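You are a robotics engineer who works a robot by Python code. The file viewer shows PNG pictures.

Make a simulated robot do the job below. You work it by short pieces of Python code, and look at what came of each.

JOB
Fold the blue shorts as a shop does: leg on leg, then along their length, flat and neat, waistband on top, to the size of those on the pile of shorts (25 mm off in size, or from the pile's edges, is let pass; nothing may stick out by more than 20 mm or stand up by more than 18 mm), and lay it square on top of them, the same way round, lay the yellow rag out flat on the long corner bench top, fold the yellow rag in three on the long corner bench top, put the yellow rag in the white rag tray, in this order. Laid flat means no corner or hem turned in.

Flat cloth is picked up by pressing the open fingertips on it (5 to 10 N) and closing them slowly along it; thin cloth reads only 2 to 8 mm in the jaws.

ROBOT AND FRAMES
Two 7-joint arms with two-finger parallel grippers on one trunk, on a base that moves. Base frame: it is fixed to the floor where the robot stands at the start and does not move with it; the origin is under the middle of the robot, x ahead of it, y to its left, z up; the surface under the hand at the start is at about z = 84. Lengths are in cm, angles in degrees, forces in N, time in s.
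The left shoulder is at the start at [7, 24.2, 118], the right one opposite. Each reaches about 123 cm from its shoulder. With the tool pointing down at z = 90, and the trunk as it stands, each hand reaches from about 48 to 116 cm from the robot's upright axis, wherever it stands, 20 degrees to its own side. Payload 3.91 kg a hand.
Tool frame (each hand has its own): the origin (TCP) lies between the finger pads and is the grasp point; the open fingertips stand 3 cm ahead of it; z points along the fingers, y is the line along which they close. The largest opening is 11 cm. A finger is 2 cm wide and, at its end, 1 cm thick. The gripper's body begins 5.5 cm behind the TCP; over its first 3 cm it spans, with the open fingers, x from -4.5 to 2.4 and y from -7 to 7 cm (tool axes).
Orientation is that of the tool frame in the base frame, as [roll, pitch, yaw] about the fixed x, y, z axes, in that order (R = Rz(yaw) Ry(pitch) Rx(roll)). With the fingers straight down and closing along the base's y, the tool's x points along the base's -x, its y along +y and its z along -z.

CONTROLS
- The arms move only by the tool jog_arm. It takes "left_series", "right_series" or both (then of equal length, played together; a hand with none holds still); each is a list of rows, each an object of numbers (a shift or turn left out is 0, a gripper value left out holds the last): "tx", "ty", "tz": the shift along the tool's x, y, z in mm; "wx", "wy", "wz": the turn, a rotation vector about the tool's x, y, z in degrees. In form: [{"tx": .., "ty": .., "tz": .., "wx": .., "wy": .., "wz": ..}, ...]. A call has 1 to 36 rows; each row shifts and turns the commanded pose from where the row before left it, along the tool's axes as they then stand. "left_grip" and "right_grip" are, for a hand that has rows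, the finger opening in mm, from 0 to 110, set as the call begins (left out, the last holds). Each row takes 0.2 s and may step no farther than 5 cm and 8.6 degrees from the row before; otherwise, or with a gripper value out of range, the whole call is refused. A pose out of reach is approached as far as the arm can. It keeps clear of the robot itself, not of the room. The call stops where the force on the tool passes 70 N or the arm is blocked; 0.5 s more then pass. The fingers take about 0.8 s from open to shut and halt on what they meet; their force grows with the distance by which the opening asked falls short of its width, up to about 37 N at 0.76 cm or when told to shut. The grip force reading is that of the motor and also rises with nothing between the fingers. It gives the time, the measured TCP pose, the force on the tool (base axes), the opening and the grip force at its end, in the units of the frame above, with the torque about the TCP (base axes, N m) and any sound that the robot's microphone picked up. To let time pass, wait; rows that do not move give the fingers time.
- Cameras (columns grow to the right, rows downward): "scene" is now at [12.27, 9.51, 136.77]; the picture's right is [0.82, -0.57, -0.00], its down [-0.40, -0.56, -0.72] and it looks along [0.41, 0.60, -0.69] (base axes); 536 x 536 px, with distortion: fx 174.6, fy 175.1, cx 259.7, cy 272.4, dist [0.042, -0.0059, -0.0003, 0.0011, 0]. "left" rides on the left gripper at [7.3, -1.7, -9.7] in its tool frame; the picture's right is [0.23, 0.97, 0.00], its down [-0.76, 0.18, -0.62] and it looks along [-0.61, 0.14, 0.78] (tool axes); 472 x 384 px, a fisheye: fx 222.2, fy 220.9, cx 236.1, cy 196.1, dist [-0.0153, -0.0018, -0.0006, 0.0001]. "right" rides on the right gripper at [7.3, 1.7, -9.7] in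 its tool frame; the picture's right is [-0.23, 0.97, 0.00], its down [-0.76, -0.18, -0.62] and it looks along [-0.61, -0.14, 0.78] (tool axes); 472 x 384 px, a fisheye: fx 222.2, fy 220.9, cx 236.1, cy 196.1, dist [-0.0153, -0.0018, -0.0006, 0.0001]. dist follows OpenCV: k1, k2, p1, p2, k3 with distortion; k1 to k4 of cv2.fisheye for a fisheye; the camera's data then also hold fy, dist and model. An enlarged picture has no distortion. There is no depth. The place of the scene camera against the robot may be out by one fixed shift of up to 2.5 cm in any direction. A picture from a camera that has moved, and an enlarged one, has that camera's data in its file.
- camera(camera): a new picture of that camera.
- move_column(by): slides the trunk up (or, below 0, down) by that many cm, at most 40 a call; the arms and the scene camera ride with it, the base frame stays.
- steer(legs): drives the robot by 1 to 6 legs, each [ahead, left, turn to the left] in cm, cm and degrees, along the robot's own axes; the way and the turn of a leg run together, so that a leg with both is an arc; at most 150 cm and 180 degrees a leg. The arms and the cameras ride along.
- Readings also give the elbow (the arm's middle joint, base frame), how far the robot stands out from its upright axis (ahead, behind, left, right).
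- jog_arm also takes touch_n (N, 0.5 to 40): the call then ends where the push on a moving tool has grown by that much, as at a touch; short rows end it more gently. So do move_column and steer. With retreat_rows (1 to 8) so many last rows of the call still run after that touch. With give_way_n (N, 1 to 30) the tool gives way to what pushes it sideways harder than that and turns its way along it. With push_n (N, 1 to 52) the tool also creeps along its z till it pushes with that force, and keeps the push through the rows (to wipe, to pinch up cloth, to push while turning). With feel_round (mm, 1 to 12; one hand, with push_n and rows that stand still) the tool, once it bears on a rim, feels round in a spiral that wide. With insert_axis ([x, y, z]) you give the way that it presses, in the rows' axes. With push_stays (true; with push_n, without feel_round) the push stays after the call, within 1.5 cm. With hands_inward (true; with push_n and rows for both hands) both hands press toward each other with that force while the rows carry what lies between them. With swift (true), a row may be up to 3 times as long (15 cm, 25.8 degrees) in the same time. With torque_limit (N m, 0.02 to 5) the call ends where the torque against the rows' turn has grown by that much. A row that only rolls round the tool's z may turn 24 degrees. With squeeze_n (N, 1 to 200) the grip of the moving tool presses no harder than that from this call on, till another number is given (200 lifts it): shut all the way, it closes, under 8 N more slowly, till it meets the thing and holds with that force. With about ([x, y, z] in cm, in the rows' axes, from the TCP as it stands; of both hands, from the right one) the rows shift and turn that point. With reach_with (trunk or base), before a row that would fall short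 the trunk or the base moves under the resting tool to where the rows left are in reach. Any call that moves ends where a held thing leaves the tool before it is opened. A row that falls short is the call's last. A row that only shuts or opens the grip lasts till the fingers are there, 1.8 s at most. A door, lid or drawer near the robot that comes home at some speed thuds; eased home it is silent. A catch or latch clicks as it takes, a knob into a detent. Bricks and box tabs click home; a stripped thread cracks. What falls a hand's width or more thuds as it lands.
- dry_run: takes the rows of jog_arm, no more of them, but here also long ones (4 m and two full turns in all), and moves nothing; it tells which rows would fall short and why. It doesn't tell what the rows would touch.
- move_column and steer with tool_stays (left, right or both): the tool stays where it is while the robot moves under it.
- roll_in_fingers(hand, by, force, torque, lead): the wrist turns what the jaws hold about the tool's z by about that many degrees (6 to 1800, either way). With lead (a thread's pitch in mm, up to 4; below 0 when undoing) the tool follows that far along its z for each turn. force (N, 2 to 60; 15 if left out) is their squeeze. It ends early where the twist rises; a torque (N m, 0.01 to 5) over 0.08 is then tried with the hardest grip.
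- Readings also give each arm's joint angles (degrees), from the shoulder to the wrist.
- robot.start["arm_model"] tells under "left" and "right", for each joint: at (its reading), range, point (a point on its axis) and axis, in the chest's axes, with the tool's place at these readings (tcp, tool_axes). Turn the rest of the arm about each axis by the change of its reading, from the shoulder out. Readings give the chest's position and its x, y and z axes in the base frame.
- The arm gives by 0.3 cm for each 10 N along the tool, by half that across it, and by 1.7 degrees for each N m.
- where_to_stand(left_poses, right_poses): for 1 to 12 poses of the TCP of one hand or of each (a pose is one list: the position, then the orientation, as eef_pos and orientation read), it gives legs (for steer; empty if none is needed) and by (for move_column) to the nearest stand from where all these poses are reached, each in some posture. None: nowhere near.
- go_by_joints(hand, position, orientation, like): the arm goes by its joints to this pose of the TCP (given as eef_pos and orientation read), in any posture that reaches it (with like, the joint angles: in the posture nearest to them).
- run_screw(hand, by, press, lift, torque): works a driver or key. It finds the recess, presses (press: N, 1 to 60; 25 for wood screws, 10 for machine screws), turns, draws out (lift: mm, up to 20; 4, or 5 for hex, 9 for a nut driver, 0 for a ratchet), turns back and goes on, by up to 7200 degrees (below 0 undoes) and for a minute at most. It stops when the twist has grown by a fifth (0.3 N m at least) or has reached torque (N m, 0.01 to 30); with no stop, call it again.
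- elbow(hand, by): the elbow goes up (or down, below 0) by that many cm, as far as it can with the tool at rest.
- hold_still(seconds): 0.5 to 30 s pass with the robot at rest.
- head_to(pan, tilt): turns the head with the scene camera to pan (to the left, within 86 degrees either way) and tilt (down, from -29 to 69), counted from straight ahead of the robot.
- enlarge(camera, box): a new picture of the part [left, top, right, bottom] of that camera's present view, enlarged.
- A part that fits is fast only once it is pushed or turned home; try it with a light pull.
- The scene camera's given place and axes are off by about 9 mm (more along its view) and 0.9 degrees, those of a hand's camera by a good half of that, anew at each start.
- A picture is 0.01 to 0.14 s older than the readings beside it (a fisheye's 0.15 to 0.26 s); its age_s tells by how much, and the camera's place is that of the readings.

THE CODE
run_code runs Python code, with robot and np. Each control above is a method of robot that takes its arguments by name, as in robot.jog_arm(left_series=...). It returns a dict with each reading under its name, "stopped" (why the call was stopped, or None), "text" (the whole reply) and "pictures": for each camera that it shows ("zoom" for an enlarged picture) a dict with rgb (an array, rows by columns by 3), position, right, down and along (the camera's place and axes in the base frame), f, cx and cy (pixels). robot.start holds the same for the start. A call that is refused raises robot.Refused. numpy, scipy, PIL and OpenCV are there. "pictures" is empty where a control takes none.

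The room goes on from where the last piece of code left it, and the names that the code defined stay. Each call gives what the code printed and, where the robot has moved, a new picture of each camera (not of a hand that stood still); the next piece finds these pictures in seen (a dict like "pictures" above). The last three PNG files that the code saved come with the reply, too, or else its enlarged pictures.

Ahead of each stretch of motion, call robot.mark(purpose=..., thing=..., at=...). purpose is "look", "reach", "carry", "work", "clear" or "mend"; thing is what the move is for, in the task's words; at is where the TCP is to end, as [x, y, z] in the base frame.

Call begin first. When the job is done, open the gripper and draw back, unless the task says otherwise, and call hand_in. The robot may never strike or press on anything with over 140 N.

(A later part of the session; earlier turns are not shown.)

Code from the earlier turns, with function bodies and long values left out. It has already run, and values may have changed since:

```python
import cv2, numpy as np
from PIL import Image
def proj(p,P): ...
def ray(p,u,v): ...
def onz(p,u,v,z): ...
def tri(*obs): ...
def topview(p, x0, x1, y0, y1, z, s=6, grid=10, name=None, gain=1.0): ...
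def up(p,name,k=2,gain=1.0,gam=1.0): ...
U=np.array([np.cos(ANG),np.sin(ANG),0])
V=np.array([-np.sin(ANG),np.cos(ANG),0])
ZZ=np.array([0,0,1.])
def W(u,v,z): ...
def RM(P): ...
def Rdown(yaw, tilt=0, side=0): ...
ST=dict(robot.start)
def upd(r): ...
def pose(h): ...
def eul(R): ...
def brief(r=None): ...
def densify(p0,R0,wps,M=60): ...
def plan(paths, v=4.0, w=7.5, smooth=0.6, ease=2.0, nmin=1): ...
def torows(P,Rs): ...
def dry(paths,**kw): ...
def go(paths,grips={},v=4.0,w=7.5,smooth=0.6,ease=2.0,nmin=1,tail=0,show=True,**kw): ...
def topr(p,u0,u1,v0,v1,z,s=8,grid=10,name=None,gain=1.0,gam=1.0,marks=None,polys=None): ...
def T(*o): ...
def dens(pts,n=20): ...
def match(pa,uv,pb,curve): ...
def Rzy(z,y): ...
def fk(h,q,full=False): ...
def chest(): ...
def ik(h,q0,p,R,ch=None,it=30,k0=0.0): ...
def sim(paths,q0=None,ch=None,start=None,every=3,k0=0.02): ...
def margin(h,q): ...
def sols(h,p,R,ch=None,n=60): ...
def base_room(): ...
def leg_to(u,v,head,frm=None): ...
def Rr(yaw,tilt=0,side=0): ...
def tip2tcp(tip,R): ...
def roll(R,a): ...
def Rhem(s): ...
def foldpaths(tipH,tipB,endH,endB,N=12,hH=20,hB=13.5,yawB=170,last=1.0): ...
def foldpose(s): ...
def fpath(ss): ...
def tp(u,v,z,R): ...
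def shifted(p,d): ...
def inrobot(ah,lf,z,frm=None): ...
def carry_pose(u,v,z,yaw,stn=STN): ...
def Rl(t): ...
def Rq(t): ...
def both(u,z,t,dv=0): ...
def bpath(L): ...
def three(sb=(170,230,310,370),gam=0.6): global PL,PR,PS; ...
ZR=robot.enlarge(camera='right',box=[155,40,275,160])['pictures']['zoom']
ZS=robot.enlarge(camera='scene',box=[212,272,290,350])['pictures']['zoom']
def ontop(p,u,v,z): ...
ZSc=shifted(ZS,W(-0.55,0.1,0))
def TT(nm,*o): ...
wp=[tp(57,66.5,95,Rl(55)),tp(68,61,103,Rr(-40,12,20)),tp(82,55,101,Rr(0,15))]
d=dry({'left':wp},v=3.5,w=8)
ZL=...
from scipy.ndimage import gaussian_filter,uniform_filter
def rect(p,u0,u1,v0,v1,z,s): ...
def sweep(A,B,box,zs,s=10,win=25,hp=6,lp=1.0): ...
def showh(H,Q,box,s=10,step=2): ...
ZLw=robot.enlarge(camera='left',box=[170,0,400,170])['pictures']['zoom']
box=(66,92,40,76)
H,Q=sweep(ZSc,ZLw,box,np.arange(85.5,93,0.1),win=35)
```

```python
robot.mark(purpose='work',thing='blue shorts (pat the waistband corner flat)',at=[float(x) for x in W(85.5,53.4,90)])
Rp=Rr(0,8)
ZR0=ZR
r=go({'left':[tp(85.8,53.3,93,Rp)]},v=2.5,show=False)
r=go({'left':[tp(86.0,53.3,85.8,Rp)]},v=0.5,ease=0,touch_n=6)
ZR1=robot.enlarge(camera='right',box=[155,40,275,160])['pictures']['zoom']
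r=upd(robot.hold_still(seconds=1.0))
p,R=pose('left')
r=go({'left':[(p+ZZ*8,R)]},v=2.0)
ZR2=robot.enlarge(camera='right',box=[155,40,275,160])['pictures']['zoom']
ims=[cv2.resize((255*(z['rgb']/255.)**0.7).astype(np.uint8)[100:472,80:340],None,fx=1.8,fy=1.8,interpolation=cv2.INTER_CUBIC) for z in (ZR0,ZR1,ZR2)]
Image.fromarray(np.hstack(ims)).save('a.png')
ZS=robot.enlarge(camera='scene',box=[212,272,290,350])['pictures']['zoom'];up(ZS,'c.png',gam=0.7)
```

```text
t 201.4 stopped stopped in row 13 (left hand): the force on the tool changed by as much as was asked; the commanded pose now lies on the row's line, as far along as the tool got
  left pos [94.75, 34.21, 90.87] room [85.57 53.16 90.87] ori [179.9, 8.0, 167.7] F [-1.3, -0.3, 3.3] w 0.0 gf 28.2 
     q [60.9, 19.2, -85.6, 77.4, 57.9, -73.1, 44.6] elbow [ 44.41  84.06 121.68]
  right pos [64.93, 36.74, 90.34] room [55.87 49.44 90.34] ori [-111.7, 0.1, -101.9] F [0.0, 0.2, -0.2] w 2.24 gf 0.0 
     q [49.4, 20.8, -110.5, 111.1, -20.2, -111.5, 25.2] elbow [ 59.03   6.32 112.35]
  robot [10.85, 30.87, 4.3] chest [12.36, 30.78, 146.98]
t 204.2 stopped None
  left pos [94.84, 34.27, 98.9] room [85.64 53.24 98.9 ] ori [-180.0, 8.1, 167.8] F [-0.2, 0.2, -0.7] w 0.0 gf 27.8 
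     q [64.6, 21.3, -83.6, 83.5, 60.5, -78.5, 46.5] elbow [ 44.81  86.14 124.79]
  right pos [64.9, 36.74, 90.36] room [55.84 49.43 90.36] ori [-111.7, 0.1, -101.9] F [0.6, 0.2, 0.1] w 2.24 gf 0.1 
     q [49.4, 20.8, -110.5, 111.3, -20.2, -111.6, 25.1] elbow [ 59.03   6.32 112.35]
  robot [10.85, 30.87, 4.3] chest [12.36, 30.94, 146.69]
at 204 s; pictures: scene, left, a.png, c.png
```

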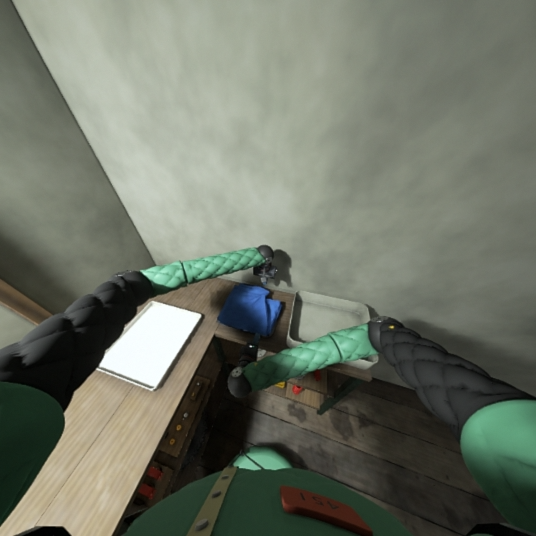

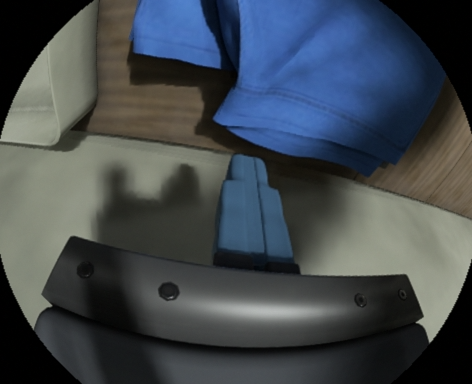

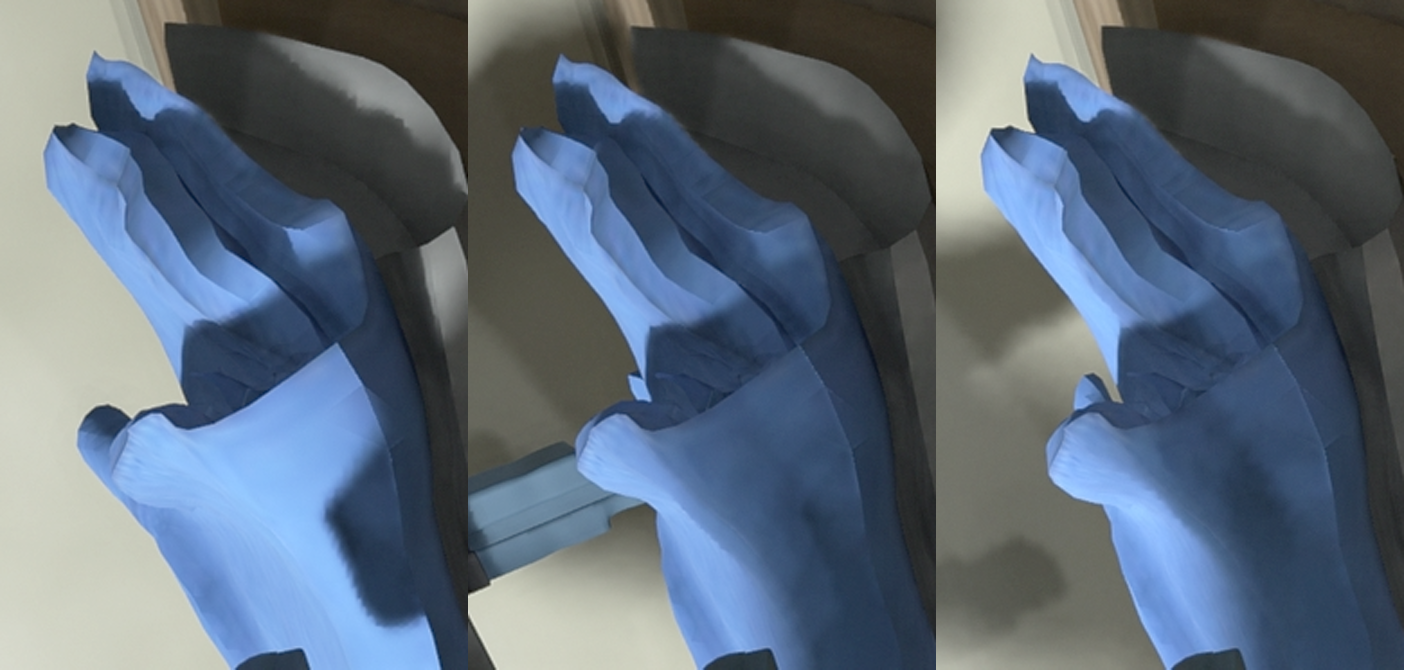

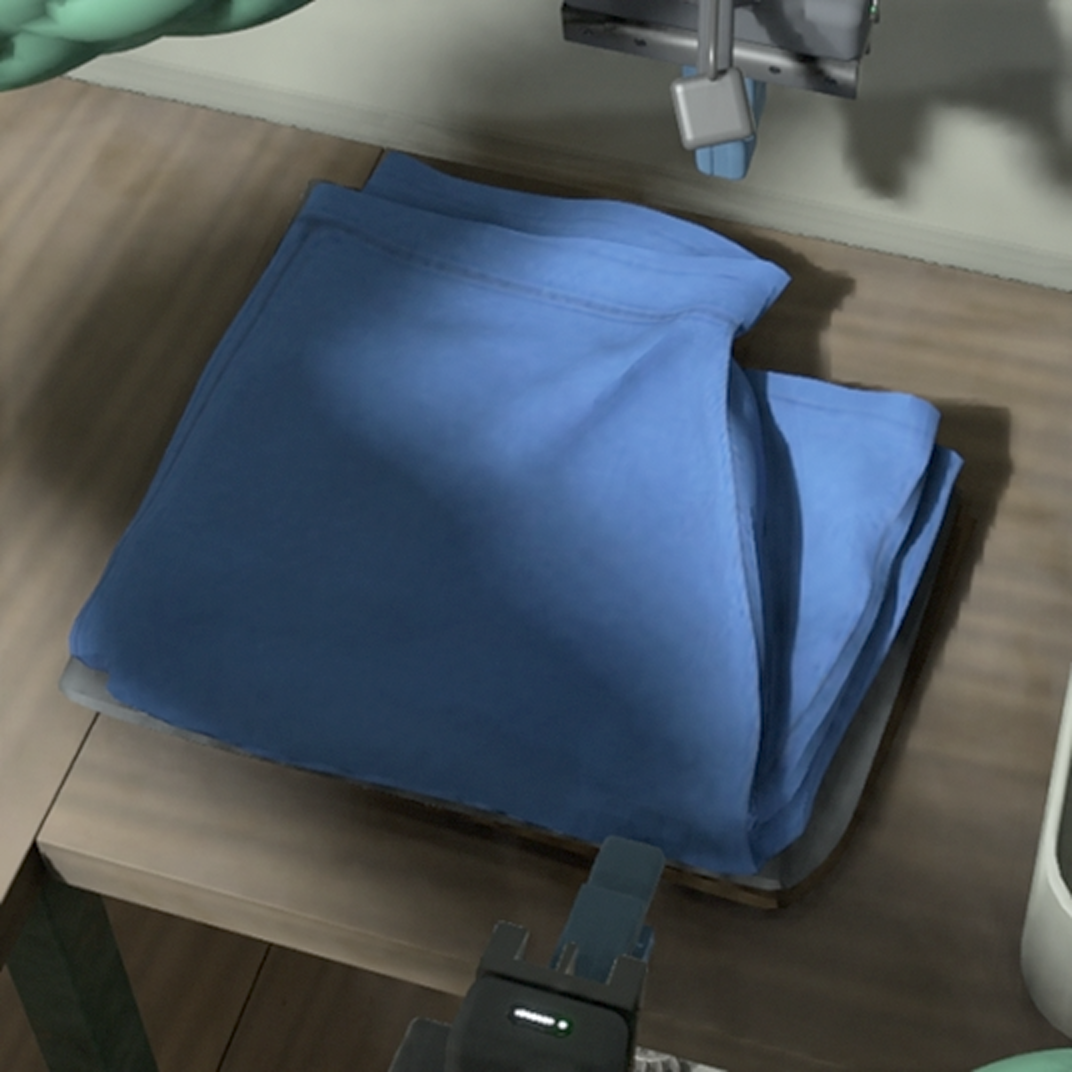

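```python
def along(p,u,v,us=(64,68,72,76,80,84)):
    d=ray(p,u,v);o=p['position'];return [RM(o+d*(uu-o@U)/(d@U)).round(1).tolist() for uu in us]
for x,y in [(112,470),(122,432),(140,412),(180,520),(200,600),(215,650)]:
    print(along(ZR2,80+x/1.8,100+y/1.8))
ZSc=shifted(ZS,W(-0.4,0.0,0))
for uv in [(730,330),(727,420),(738,520),(752,620),(760,720)]: print(uv,RM(onz(ZSc,uv[0]/2,uv[1]/2,90.5)))
ZL=robot.enlarge(camera='left',box=[130,0,330,200])['pictures']['zoom'];up(ZL,'a.png',gam=0.7)
ZRw=robot.enlarge(camera='right',box=[150,40,350,240])['pictures']['zoom'];up(ZRw,'b.png',gam=0.7)
```

```text
[[64.0, 46.8, 91.8], [68.0, 47.9, 91.6], [72.0, 49.0, 91.5], [76.0, 50.1, 91.3], [80.0, 51.1, 91.2], [84.0, 52.2, 91.0]]
[[64.0, 46.4, 91.4], [68.0, 47.3, 91.2], [72.0, 48.3, 91.0], [76.0, 49.3, 90.7], [80.0, 50.3, 90.5], [84.0, 51.2, 90.3]]
[[64.0, 46.2, 91.1], [68.0, 47.1, 90.7], [72.0, 48.1, 90.4], [76.0, 49.0, 90.1], [80.0, 49.9, 89.8], [84.0, 50.9, 89.5]]
[[64.0, 47.9, 91.1], [68.0, 49.2, 90.8], [72.0, 50.5, 90.5], [76.0, 51.8, 90.2], [80.0, 53.1, 89.9], [84.0, 54.5, 89.6]]
[[64.0, 49.2, 91.2], [68.0, 50.8, 91.0], [72.0, 52.4, 90.7], [76.0, 54.1, 90.5], [80.0, 55.7, 90.2], [84.0, 57.3, 89.9]]
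[[64.0, 50.1, 91.3], [68.0, 51.9, 91.1], [72.0, 53.8, 90.8], [76.0, 55.6, 90.6], [80.0, 57.4, 90.3], [84.0, 59.2, 90.1]]
(730, 330) [82.31 51.81 90.5 ]
(727, 420) [77.89 50.77 90.5 ]
(738, 520) [73.47 49.17 90.5 ]
(752, 620) [69.39 47.58 90.5 ]
(760, 720) [65.54 46.31 90.5 ]
at 204 s; pictures: a.png, b.png
```

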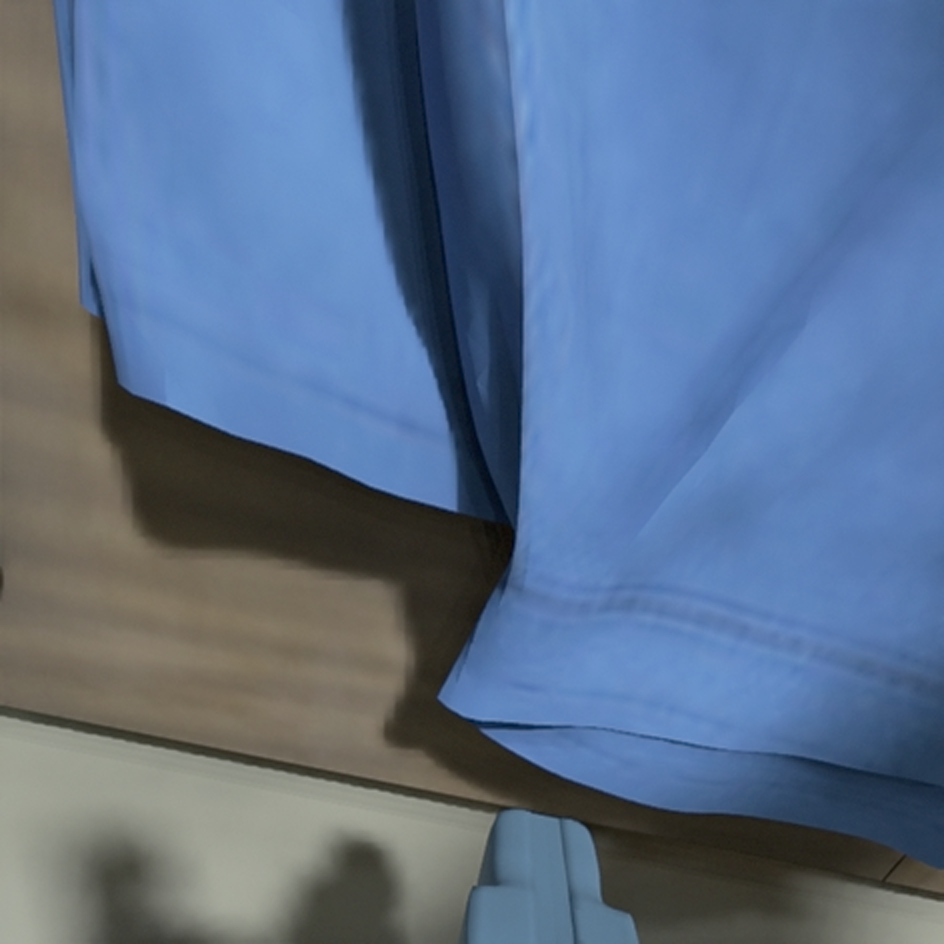

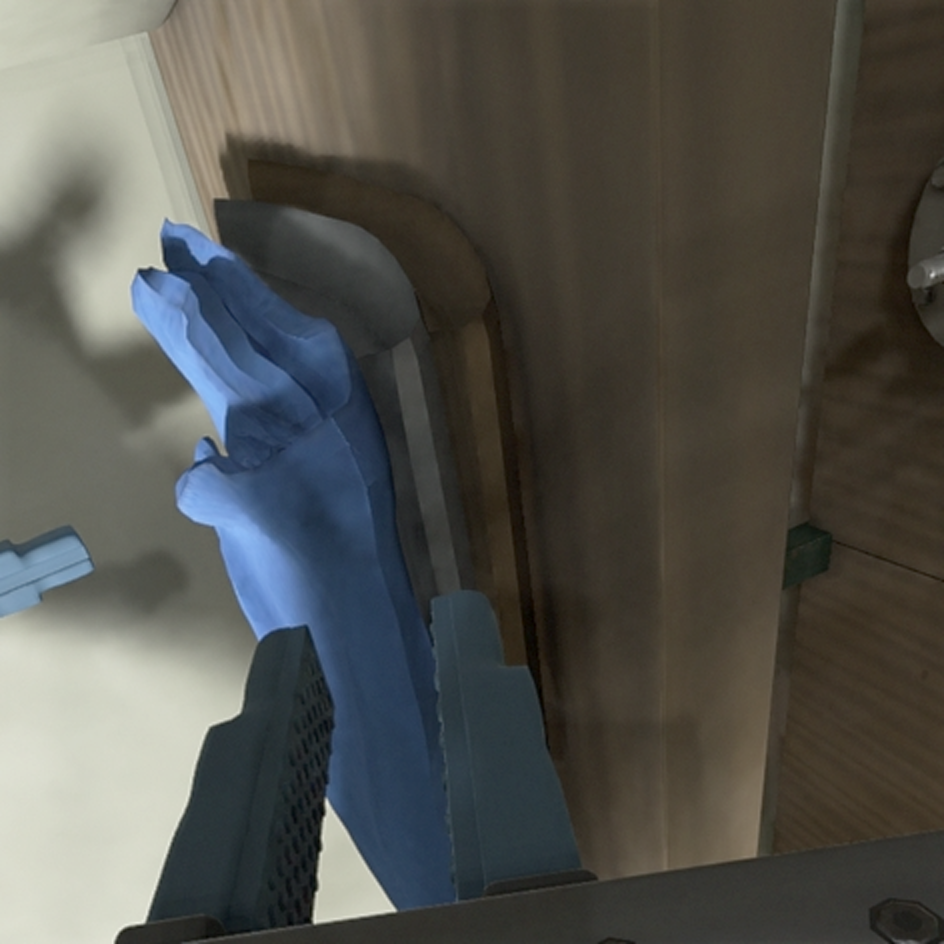

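```python
import inspect
brief()
r=robot.enlarge(camera='right',box=[155,40,275,160]); zr=r['pictures']['zoom']
r=robot.enlarge(camera='scene',box=[212,272,290,350]); zs=r['pictures']['zoom']
r=robot.camera(camera='left'); pl=r['pictures']['left']
```

```text
t 204.2 stopped None
  left pos [94.84, 34.27, 98.9] room [85.64 53.24 98.9 ] ori [-180.0, 8.1, 167.8] F [-0.2, 0.2, -0.7] w 0.0 gf 27.8 
     q [64.6, 21.3, -83.6, 83.5, 60.5, -78.5, 46.5] elbow [ 44.81  86.14 124.79]
  right pos [64.9, 36.74, 90.36] room [55.84 49.43 90.36] ori [-111.7, 0.1, -101.9] F [0.6, 0.2, 0.1] w 2.24 gf 0.1 
     q [49.4, 20.8, -110.5, 111.3, -20.2, -111.6, 25.1] elbow [ 59.03   6.32 112.35]
  robot [10.85, 30.87, 4.3] chest [12.36, 30.94, 146.69]
at 204 s; pictures: 254_zoom.png, 255_zoom.png
```

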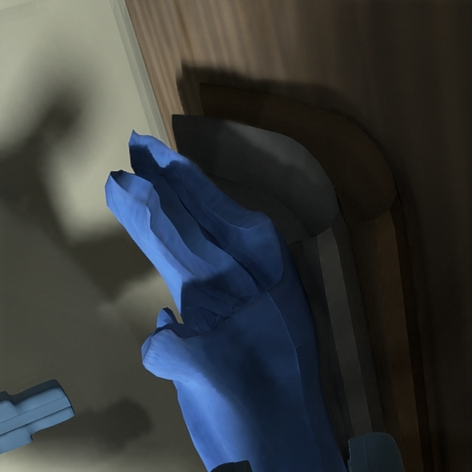

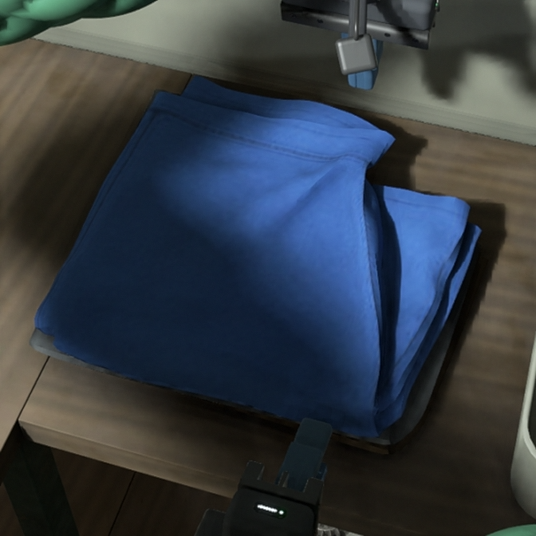

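```python
up(pl,'l.png',gam=0.8)
r=robot.camera(camera='right'); pr=r['pictures']['right']
up(pr,'r.png',gam=0.8)
topr(zs,55,95,36,78,90,s=14,grid=5,name='top.png',gam=0.75);
```

```text
at 204 s; pictures: l.png, r.png, top.png
```

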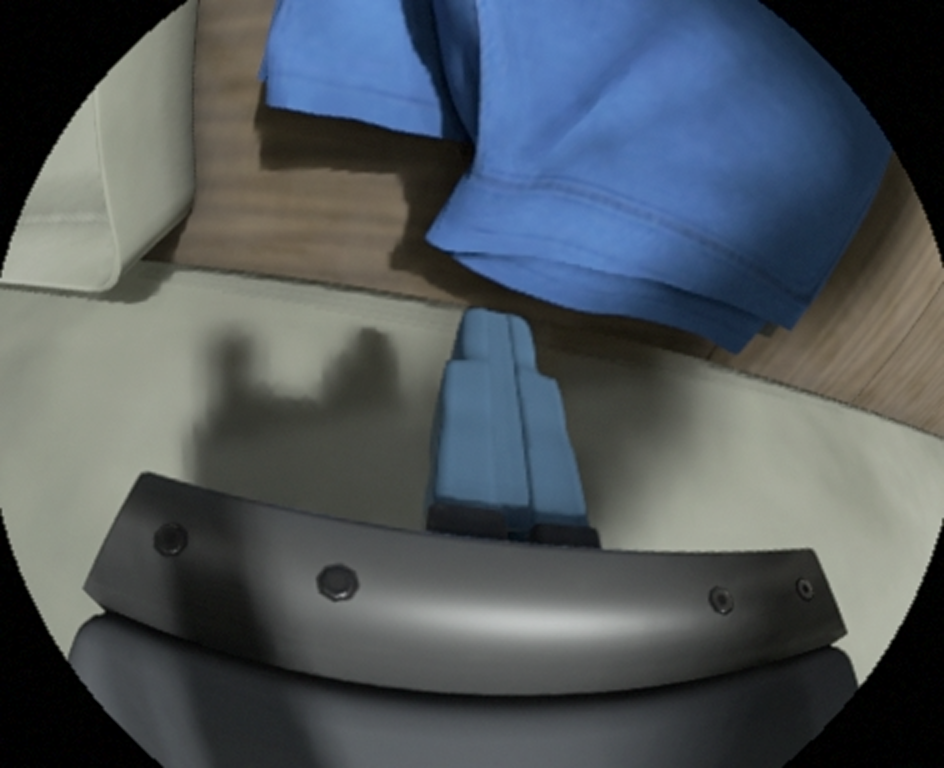

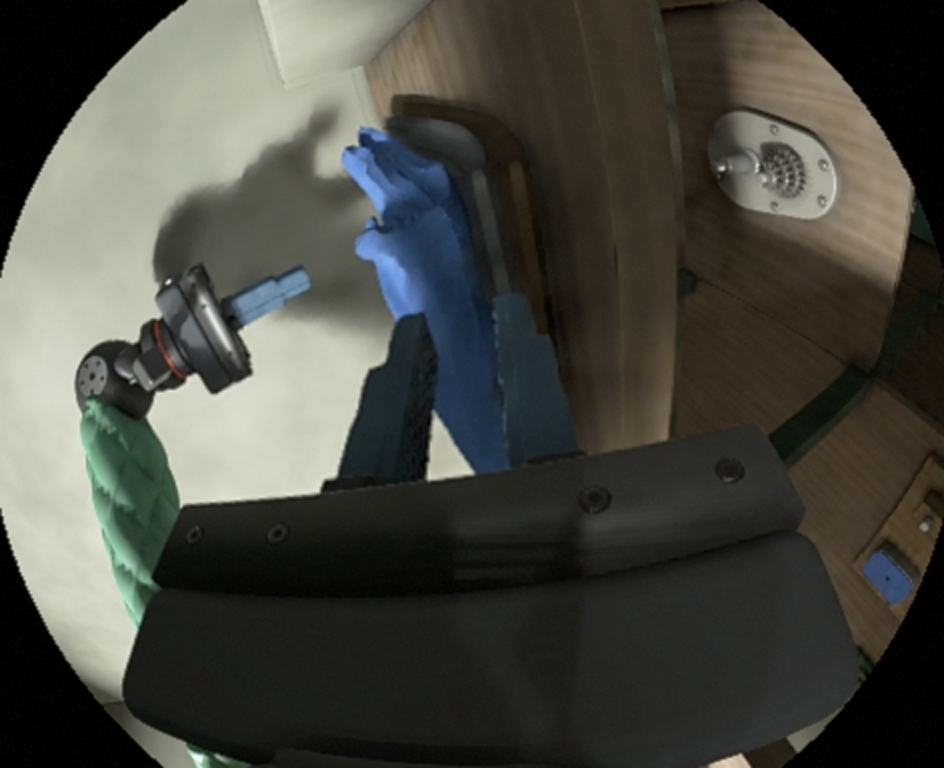

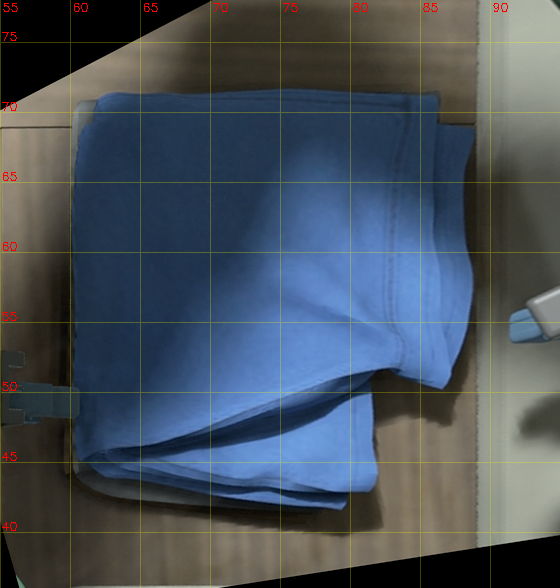

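```python
R=Rr(0,8)
robot.mark(purpose='work',thing='blue shorts: pat the hip edge flat',at=tp(78.3,51.6,88,R)[0].round(1).tolist())
go({'left':[tp(80.5,52.1,94.5,R),tp(78.3,51.6,92.2,R)]},v=3,ease=1,show=False)
r=go({'left':[tp(78.3,51.6,86.8,R)]},v=0.5,ease=0,touch_n=6)
upd(robot.hold_still(seconds=0.8))
print(RM(pose('left')[0]+3*pose('left')[1][:,2]))
go({'left':[tp(78.0,51.5,91.5,R),tp(75,50.8,94.5,R)]},v=2.5,ease=1)
r=robot.enlarge(camera='right',box=[155,40,275,160]); zr=r['pictures']['zoom']
r=robot.enlarge(camera='scene',box=[212,272,290,350]); zs=r['pictures']['zoom']
```

```text
t 208.9 stopped stopped in row 11 (left hand): the force on the tool changed by as much as was asked; the commanded pose now lies on the row's line, as far along as the tool got
  left pos [86.98, 34.31, 91.14] room [77.95 51.64 91.14] ori [179.9, 8.0, 167.7] F [0.0, -0.3, 4.3] w 0.0 gf 28.5 
     q [58.9, 24.0, -86.9, 89.8, 54.6, -75.4, 52.4] elbow [ 41.25  87.79 120.52]
  right pos [64.93, 36.75, 90.34] room [55.87 49.45 90.34] ori [-111.7, 0.1, -101.9] F [0.1, -0.5, 0.1] w 2.24 gf 0.1 
     q [49.4, 20.8, -110.5, 111.1, -20.2, -111.5, 25.2] elbow [ 59.25   6.5  112.  ]
  robot [10.85, 30.87, 4.3] chest [12.35, 30.92, 146.78]
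[78.34 51.65 88.19]
t 211.2 stopped None
  left pos [83.42, 34.14, 97.28] room [74.5  50.74 97.28] ori [180.0, 8.0, 168.2] F [0.4, -0.2, -1.0] w 0.0 gf 28.2 
     q [60.8, 26.6, -85.7, 98.7, 55.7, -80.7, 57.3] elbow [ 40.64  89.7  122.5 ]
  right pos [64.89, 36.76, 90.36] room [55.83 49.45 90.36] ori [-111.7, 0.1, -101.9] F [-0.3, -0.4, -0.5] w 2.24 gf 0.0 
     q [49.3, 20.8, -110.5, 111.1, -20.2, -111.5, 25.2] elbow [ 58.92   6.02 112.3 ]
  robot [10.85, 30.87, 4.3] chest [12.3, 30.94, 146.81]
at 211 s; pictures: scene, left, 262_zoom.png, 263_zoom.png
```

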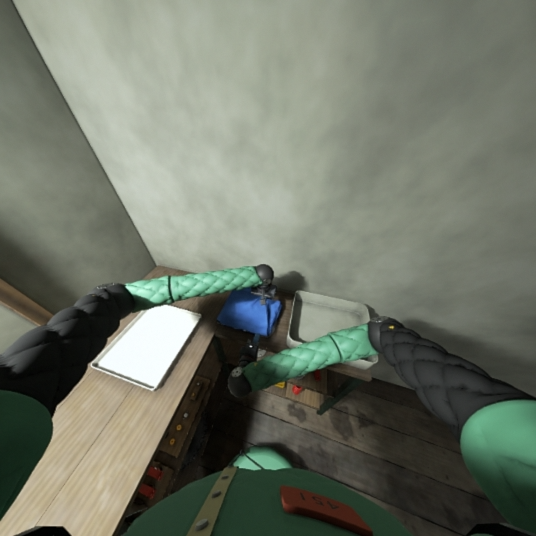

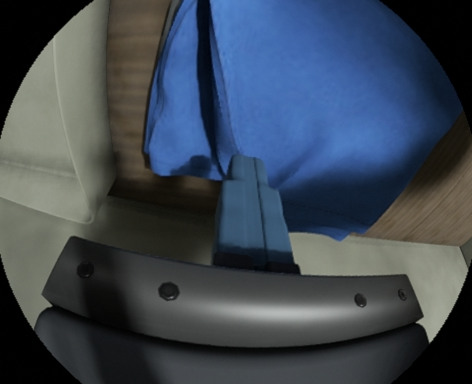

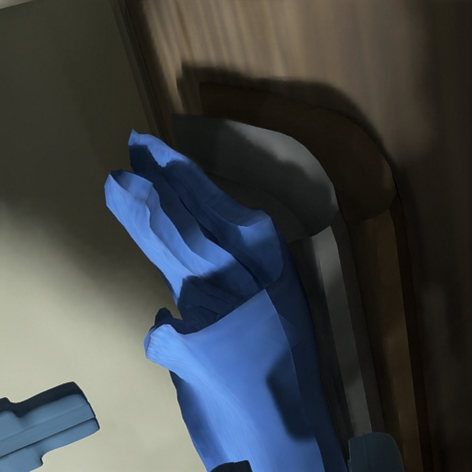

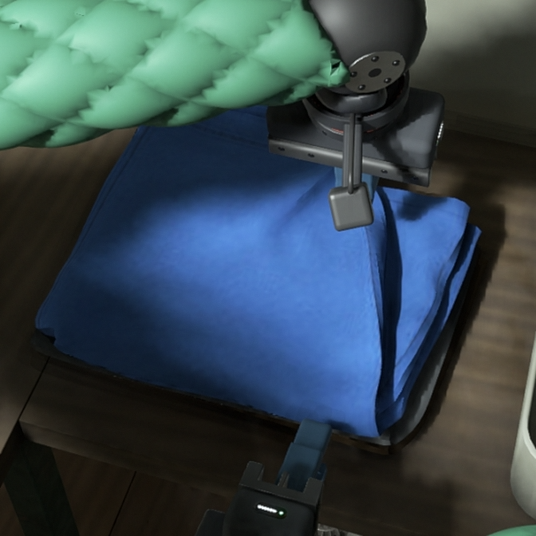

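```python
print('before',along(zr,146,340))
R=Rr(0,8)
robot.mark(purpose='work',thing='blue shorts: pat the hip edge flat',at=tp(74,50.3,88,R)[0].round(1).tolist())
go({'left':[tp(74.0,50.3,92.2,R)]},v=2,ease=0.5,show=False)
r=go({'left':[tp(74.0,50.3,86.8,R)]},v=0.5,ease=0,touch_n=8,show=False); print(r['stopped'],r['left_ft_force'])
upd(robot.hold_still(seconds=0.8))
print(RM(pose('left')[0]+3*pose('left')[1][:,2]), ST['left_ft_force'])
r=robot.enlarge(camera='right',box=[155,40,275,160]); zr0=r['pictures']['zoom']
go({'left':[tp(74.0,50.5,91.5,R),tp(73,55,96,R)]},v=2.5,ease=1)
r=robot.enlarge(camera='right',box=[155,40,275,160]); zr=r['pictures']['zoom']
r=robot.enlarge(camera='scene',box=[212,272,290,350]); zs=r['pictures']['zoom']
```

```text
before [[64.0, 46.4, 91.4], [68.0, 47.3, 91.2], [72.0, 48.3, 91.0], [76.0, 49.3, 90.8], [80.0, 50.3, 90.6], [84.0, 51.2, 90.4]]
stopped in row 12 (left hand): the force on the tool changed by as much as was asked; the commanded pose now lies on the row's line, as far along as the tool got [-0.4, -0.8, 3.7]
[73.99 50.36 88.25] [0.0, -0.3, 3.0]
t 217.1 stopped None
  left pos [82.45, 38.74, 98.8] room [72.59 55.04 98.8 ] ori [-179.9, 7.9, 168.3] F [0.1, 0.4, 0.1] w 0.0 gf 27.4 
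     q [61.0, 31.7, -84.8, 103.0, 56.8, -80.9, 56.1] elbow [ 37.75  93.18 124.  ]
  right pos [64.79, 36.82, 90.42] room [55.72 49.49 90.42] ori [-111.7, 0.1, -101.9] F [0.0, 0.2, 0.6] w 2.24 gf 0.1 
     q [49.4, 20.8, -110.5, 111.2, -20.2, -111.5, 25.1] elbow [ 59.26   6.29 112.11]
  robot [10.85, 30.87, 4.3] chest [12.33, 30.85, 146.62]
at 217 s; pictures: scene, left, 268_zoom.png, 270_zoom.png, 271_zoom.png
```

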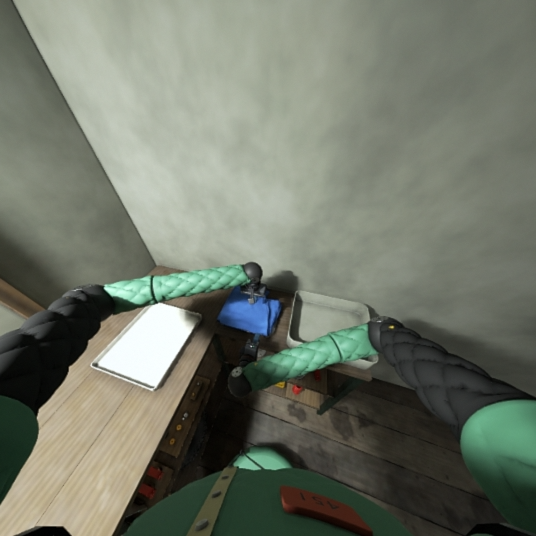

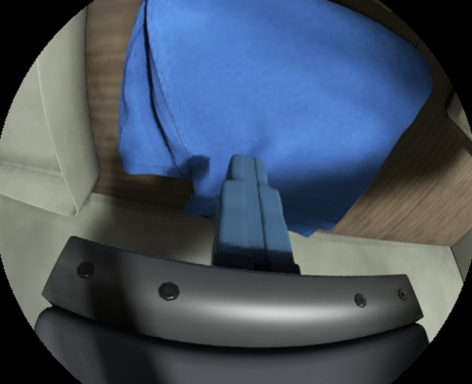

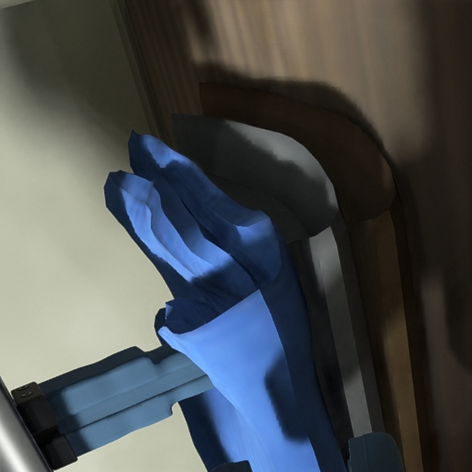

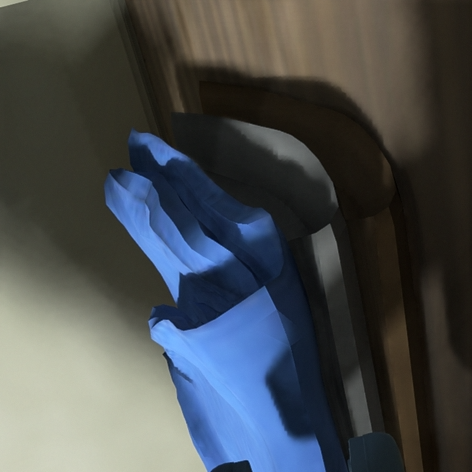

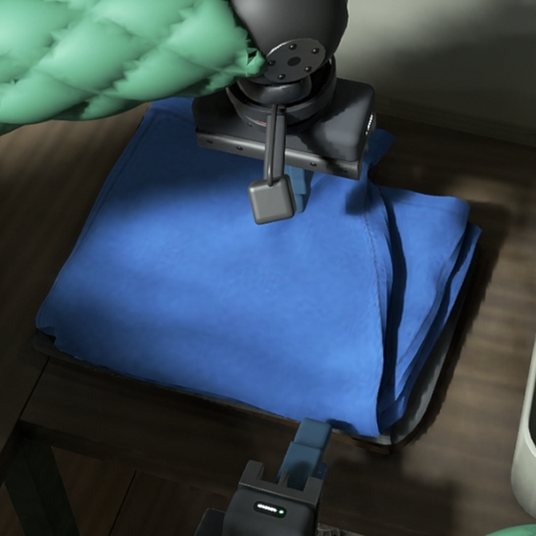

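```python
for px in [(151,335),(150,320),(164,355),(178,395),(190,440),(106,177),(104,190)]:
    print(px,along(zr,*px))
r=robot.enlarge(camera='right',box=[170,100,290,240]); zr2=r['pictures']['zoom']
r=robot.camera(camera='left'); pl=r['pictures']['left']; up(pl,'l.png',gam=0.8)
print(RM(zr['position']),RM(pl['position']))
Image.fromarray(zr2['rgb']).save('zr2.png')
```

```text
(151, 335) [[64.0, 46.2, 91.3], [68.0, 47.1, 91.0], [72.0, 48.1, 90.8], [76.0, 49.0, 90.5], [80.0, 50.0, 90.3], [84.0, 50.9, 90.0]]
(150, 320) [[64.0, 45.8, 91.1], [68.0, 46.7, 90.9], [72.0, 47.5, 90.6], [76.0, 48.4, 90.3], [80.0, 49.3, 90.0], [84.0, 50.2, 89.8]]
(164, 355) [[64.0, 46.7, 91.1], [68.0, 47.8, 90.9], [72.0, 48.9, 90.6], [76.0, 50.0, 90.3], [80.0, 51.1, 90.0], [84.0, 52.2, 89.7]]
(178, 395) [[64.0, 47.9, 91.2], [68.0, 49.2, 90.9], [72.0, 50.6, 90.6], [76.0, 51.9, 90.4], [80.0, 53.3, 90.1], [84.0, 54.6, 89.8]]
(190, 440) [[64.0, 49.3, 91.3], [68.0, 50.9, 91.1], [72.0, 52.6, 90.9], [76.0, 54.2, 90.6], [80.0, 55.9, 90.4], [84.0, 57.5, 90.2]]
(106, 177) [[64.0, 42.6, 90.9], [68.0, 42.7, 90.6], [72.0, 42.9, 90.2], [76.0, 43.0, 89.9], [80.0, 43.2, 89.6], [84.0, 43.3, 89.2]]
(104, 190) [[64.0, 42.8, 91.0], [68.0, 43.0, 90.7], [72.0, 43.2, 90.5], [76.0, 43.4, 90.2], [80.0, 43.6, 89.9], [84.0, 43.8, 89.6]]
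[46.17 41.9  92.38] [ 64.07  53.39 107.48]
at 217 s; pictures: l.png, zr2.png
```

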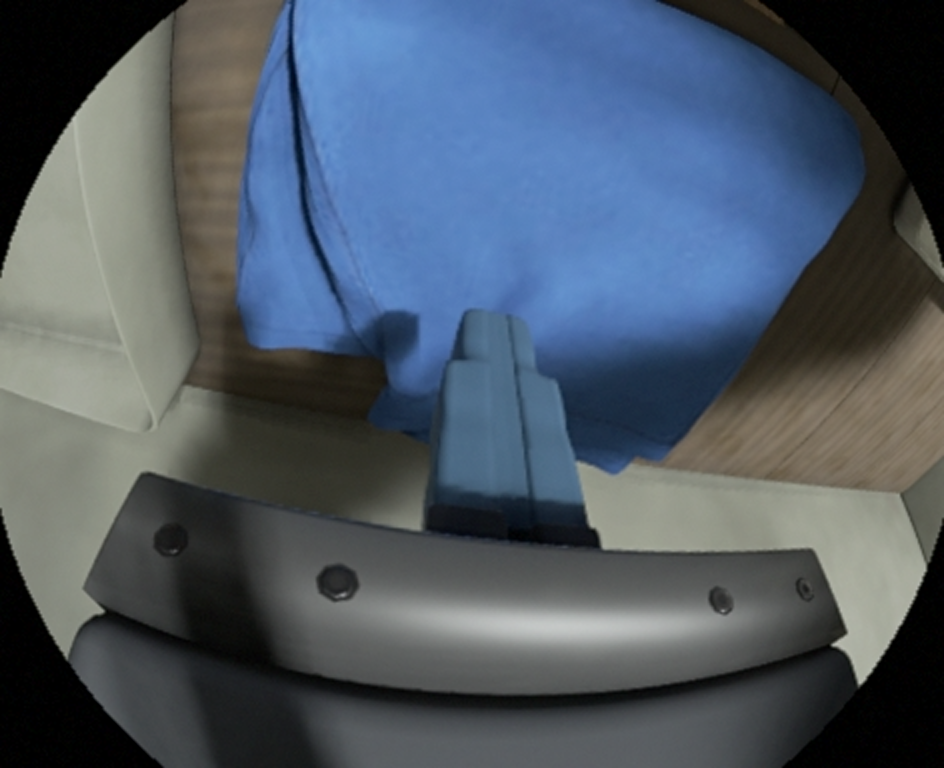

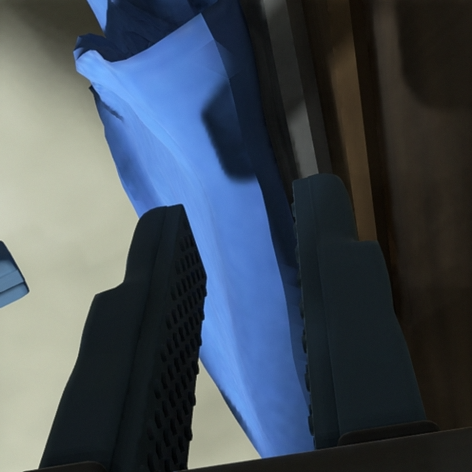

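```python
for px in [(92,90),(103,135),(122,182),(138,215),(200,358),(230,410),(265,455)]:
    print(px,along(zr2,*px,us=(62,66,72,78,84,88)))
```

```text
(92, 90) [[62.0, 46.2, 91.3], [66.0, 47.3, 91.0], [72.0, 49.0, 90.5], [78.0, 50.6, 90.1], [84.0, 52.3, 89.7], [88.0, 53.4, 89.4]]
(103, 135) [[62.0, 47.3, 91.4], [66.0, 48.6, 91.1], [72.0, 50.6, 90.8], [78.0, 52.7, 90.4], [84.0, 54.7, 90.0], [88.0, 56.0, 89.8]]
(122, 182) [[62.0, 48.5, 91.4], [66.0, 50.1, 91.1], [72.0, 52.6, 90.8], [78.0, 55.1, 90.4], [84.0, 57.6, 90.0], [88.0, 59.3, 89.7]]
(138, 215) [[62.0, 49.4, 91.3], [66.0, 51.3, 91.0], [72.0, 54.2, 90.6], [78.0, 57.0, 90.2], [84.0, 59.9, 89.8], [88.0, 61.8, 89.6]]
(200, 358) [[62.0, 54.4, 91.1], [66.0, 57.5, 90.8], [72.0, 62.3, 90.4], [78.0, 67.0, 89.9], [84.0, 71.7, 89.4], [88.0, 74.9, 89.1]]
(230, 410) [[62.0, 56.8, 90.8], [66.0, 60.5, 90.5], [72.0, 66.2, 89.9], [78.0, 71.8, 89.3], [84.0, 77.5, 88.7], [88.0, 81.2, 88.3]]
(265, 455) [[62.0, 59.4, 90.3], [66.0, 63.8, 89.7], [72.0, 70.4, 88.9], [78.0, 77.0, 88.1], [84.0, 83.6, 87.3], [88.0, 88.1, 86.8]]
at 217 s; pictures: none, as the robot has not moved
```

```python
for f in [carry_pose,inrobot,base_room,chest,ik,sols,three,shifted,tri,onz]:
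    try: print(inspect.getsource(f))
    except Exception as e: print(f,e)
print(base_room(), robot.start.get('chest position'))
print({k:v for k,v in ST.items() if k not in('text',)})
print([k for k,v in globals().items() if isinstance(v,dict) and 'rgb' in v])
print([(j['range']) for j in robot.start['arm_model']['left']['joints']] if 'joints' in robot.start['arm_model']['left'] else robot.start['arm_model']['left'])
```

```text
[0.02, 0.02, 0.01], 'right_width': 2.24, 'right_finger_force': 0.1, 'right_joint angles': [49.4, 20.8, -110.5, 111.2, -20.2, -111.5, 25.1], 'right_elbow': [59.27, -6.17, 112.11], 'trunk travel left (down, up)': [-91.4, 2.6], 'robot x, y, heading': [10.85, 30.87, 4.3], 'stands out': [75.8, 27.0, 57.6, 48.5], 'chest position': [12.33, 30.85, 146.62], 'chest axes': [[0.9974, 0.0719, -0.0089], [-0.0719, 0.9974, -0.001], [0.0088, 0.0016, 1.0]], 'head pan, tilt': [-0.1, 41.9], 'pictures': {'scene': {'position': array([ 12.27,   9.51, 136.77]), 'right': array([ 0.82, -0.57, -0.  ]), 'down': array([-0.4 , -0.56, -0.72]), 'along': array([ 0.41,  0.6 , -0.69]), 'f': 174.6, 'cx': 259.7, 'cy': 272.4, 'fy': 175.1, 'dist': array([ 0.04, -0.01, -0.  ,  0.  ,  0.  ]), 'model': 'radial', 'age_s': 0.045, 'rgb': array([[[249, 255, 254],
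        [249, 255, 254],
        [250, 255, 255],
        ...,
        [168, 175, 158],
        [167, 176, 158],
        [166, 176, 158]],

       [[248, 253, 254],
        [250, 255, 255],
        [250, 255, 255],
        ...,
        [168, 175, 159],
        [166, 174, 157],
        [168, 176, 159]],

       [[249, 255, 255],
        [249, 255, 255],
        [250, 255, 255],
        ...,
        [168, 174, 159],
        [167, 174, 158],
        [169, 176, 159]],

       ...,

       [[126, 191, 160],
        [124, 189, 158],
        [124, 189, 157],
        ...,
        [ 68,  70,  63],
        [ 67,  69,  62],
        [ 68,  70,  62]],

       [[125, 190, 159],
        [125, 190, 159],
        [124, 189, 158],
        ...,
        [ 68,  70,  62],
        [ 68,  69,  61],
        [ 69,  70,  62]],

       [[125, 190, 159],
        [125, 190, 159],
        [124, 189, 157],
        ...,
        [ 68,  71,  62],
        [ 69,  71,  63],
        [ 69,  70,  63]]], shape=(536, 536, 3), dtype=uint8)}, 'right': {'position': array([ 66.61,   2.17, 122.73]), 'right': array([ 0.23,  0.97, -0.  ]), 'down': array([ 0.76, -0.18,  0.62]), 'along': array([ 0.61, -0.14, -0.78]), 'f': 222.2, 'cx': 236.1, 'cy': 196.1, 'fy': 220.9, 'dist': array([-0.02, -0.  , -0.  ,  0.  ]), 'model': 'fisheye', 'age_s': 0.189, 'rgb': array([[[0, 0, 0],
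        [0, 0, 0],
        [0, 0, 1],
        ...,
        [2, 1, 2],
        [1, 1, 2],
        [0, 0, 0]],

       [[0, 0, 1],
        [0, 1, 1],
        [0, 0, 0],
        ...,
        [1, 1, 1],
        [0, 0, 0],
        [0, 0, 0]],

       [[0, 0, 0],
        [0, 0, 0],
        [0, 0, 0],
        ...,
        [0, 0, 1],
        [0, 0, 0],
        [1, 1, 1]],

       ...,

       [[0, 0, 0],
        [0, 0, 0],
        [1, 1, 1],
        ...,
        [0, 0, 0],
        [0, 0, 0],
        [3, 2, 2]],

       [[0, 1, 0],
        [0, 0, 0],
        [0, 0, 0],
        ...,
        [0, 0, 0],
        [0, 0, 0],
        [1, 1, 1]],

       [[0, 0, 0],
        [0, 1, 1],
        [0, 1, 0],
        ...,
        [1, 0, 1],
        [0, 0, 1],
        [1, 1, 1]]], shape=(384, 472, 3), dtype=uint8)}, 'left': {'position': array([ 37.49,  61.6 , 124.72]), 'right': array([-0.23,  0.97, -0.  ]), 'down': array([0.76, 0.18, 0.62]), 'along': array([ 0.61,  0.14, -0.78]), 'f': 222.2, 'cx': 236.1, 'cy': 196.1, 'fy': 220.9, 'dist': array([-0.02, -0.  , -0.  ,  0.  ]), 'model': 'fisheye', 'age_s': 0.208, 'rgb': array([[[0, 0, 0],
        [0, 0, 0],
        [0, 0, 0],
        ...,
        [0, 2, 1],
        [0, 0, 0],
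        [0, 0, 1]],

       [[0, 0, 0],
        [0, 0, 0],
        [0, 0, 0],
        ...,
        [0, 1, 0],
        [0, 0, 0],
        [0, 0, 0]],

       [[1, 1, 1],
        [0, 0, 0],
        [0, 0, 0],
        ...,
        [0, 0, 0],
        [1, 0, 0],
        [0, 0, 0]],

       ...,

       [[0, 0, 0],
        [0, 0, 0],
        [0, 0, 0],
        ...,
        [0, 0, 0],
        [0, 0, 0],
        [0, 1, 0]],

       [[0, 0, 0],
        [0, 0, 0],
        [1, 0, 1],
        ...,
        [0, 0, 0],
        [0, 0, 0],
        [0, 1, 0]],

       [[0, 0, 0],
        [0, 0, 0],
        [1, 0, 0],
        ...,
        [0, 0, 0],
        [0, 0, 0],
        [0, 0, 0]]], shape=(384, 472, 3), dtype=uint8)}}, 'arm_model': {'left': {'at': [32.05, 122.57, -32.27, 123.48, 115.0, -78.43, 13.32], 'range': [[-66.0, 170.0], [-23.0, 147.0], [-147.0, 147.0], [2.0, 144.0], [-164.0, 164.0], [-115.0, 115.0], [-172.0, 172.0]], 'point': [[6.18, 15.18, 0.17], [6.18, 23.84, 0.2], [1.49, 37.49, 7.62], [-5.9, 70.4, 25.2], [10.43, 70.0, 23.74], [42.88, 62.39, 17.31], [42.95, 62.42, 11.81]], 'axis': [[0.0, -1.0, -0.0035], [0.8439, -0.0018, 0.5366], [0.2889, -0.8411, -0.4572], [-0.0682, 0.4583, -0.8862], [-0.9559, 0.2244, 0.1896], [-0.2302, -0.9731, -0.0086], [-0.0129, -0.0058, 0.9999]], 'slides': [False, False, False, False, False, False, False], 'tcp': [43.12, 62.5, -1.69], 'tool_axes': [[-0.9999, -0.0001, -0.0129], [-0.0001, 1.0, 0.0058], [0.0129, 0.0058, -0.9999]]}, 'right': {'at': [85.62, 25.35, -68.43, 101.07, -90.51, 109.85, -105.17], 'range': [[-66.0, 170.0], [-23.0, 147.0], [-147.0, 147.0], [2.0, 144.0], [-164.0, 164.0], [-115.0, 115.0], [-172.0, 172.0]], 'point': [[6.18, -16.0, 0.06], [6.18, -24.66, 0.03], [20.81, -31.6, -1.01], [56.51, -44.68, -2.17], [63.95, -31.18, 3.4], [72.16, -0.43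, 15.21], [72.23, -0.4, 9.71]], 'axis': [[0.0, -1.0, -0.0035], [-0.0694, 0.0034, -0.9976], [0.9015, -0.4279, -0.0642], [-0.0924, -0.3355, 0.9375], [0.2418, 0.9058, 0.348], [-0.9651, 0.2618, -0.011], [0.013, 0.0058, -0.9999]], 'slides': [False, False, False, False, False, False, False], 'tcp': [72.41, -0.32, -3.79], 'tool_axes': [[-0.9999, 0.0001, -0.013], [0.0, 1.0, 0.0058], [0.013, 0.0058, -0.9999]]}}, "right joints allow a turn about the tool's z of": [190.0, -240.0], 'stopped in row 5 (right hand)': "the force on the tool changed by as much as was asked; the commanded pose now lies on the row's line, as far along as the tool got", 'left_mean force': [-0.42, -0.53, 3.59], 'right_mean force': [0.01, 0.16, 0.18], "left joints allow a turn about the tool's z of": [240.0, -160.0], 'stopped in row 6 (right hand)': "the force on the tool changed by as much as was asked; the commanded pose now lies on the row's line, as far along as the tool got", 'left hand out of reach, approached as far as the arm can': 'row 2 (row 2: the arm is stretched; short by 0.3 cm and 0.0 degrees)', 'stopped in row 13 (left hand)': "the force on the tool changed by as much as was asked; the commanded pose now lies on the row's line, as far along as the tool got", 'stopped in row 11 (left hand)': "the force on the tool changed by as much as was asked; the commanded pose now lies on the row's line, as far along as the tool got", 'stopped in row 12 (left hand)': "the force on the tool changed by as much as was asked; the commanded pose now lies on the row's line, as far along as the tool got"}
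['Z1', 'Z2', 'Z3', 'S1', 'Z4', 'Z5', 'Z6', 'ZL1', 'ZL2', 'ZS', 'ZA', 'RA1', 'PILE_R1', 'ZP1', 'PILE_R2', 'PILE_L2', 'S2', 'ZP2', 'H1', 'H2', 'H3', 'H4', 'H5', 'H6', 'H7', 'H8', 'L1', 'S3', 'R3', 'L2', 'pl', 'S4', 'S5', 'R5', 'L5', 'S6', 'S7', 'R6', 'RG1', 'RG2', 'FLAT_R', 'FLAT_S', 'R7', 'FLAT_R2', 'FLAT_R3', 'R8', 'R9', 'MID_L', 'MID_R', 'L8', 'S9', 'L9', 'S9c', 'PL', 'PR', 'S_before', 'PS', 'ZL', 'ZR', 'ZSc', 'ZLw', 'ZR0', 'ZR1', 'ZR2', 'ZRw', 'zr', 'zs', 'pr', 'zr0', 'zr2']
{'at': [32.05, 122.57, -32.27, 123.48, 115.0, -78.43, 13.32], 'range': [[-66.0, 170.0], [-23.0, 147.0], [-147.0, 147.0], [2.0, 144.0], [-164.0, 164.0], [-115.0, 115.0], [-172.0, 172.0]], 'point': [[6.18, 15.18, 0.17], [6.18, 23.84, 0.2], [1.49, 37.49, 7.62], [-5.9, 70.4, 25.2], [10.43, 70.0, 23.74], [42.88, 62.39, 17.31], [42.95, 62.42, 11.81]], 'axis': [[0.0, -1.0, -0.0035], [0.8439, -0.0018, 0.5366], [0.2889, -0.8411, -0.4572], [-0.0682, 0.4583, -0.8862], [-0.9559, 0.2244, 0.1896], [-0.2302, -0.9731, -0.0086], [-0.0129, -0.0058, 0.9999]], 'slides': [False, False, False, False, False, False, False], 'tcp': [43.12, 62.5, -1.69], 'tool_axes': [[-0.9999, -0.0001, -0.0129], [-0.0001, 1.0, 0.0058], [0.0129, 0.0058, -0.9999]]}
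at 217 s; pictures: none, as the robot has not moved
```

```python
print(base_room(), robot.start.get('chest position'))
for n in ['RG1','RG2']:
    p=globals()[n]; print(n,RM(p['position']),p['rgb'].shape,p['f'])
    up(p,n+'.png',gam=0.9)
```

```text
(np.float64(4.1946675724175595), np.float64(32.45125828002527), 16.3) [0.74, 0.37, 117.92]
RG1 [-26.86  61.86 157.64] (472, 472, 3) 261.5
RG2 [ 19.34  56.52 157.86] (472, 472, 3) 1038.5
at 217 s; pictures: RG1.png, RG2.png
```

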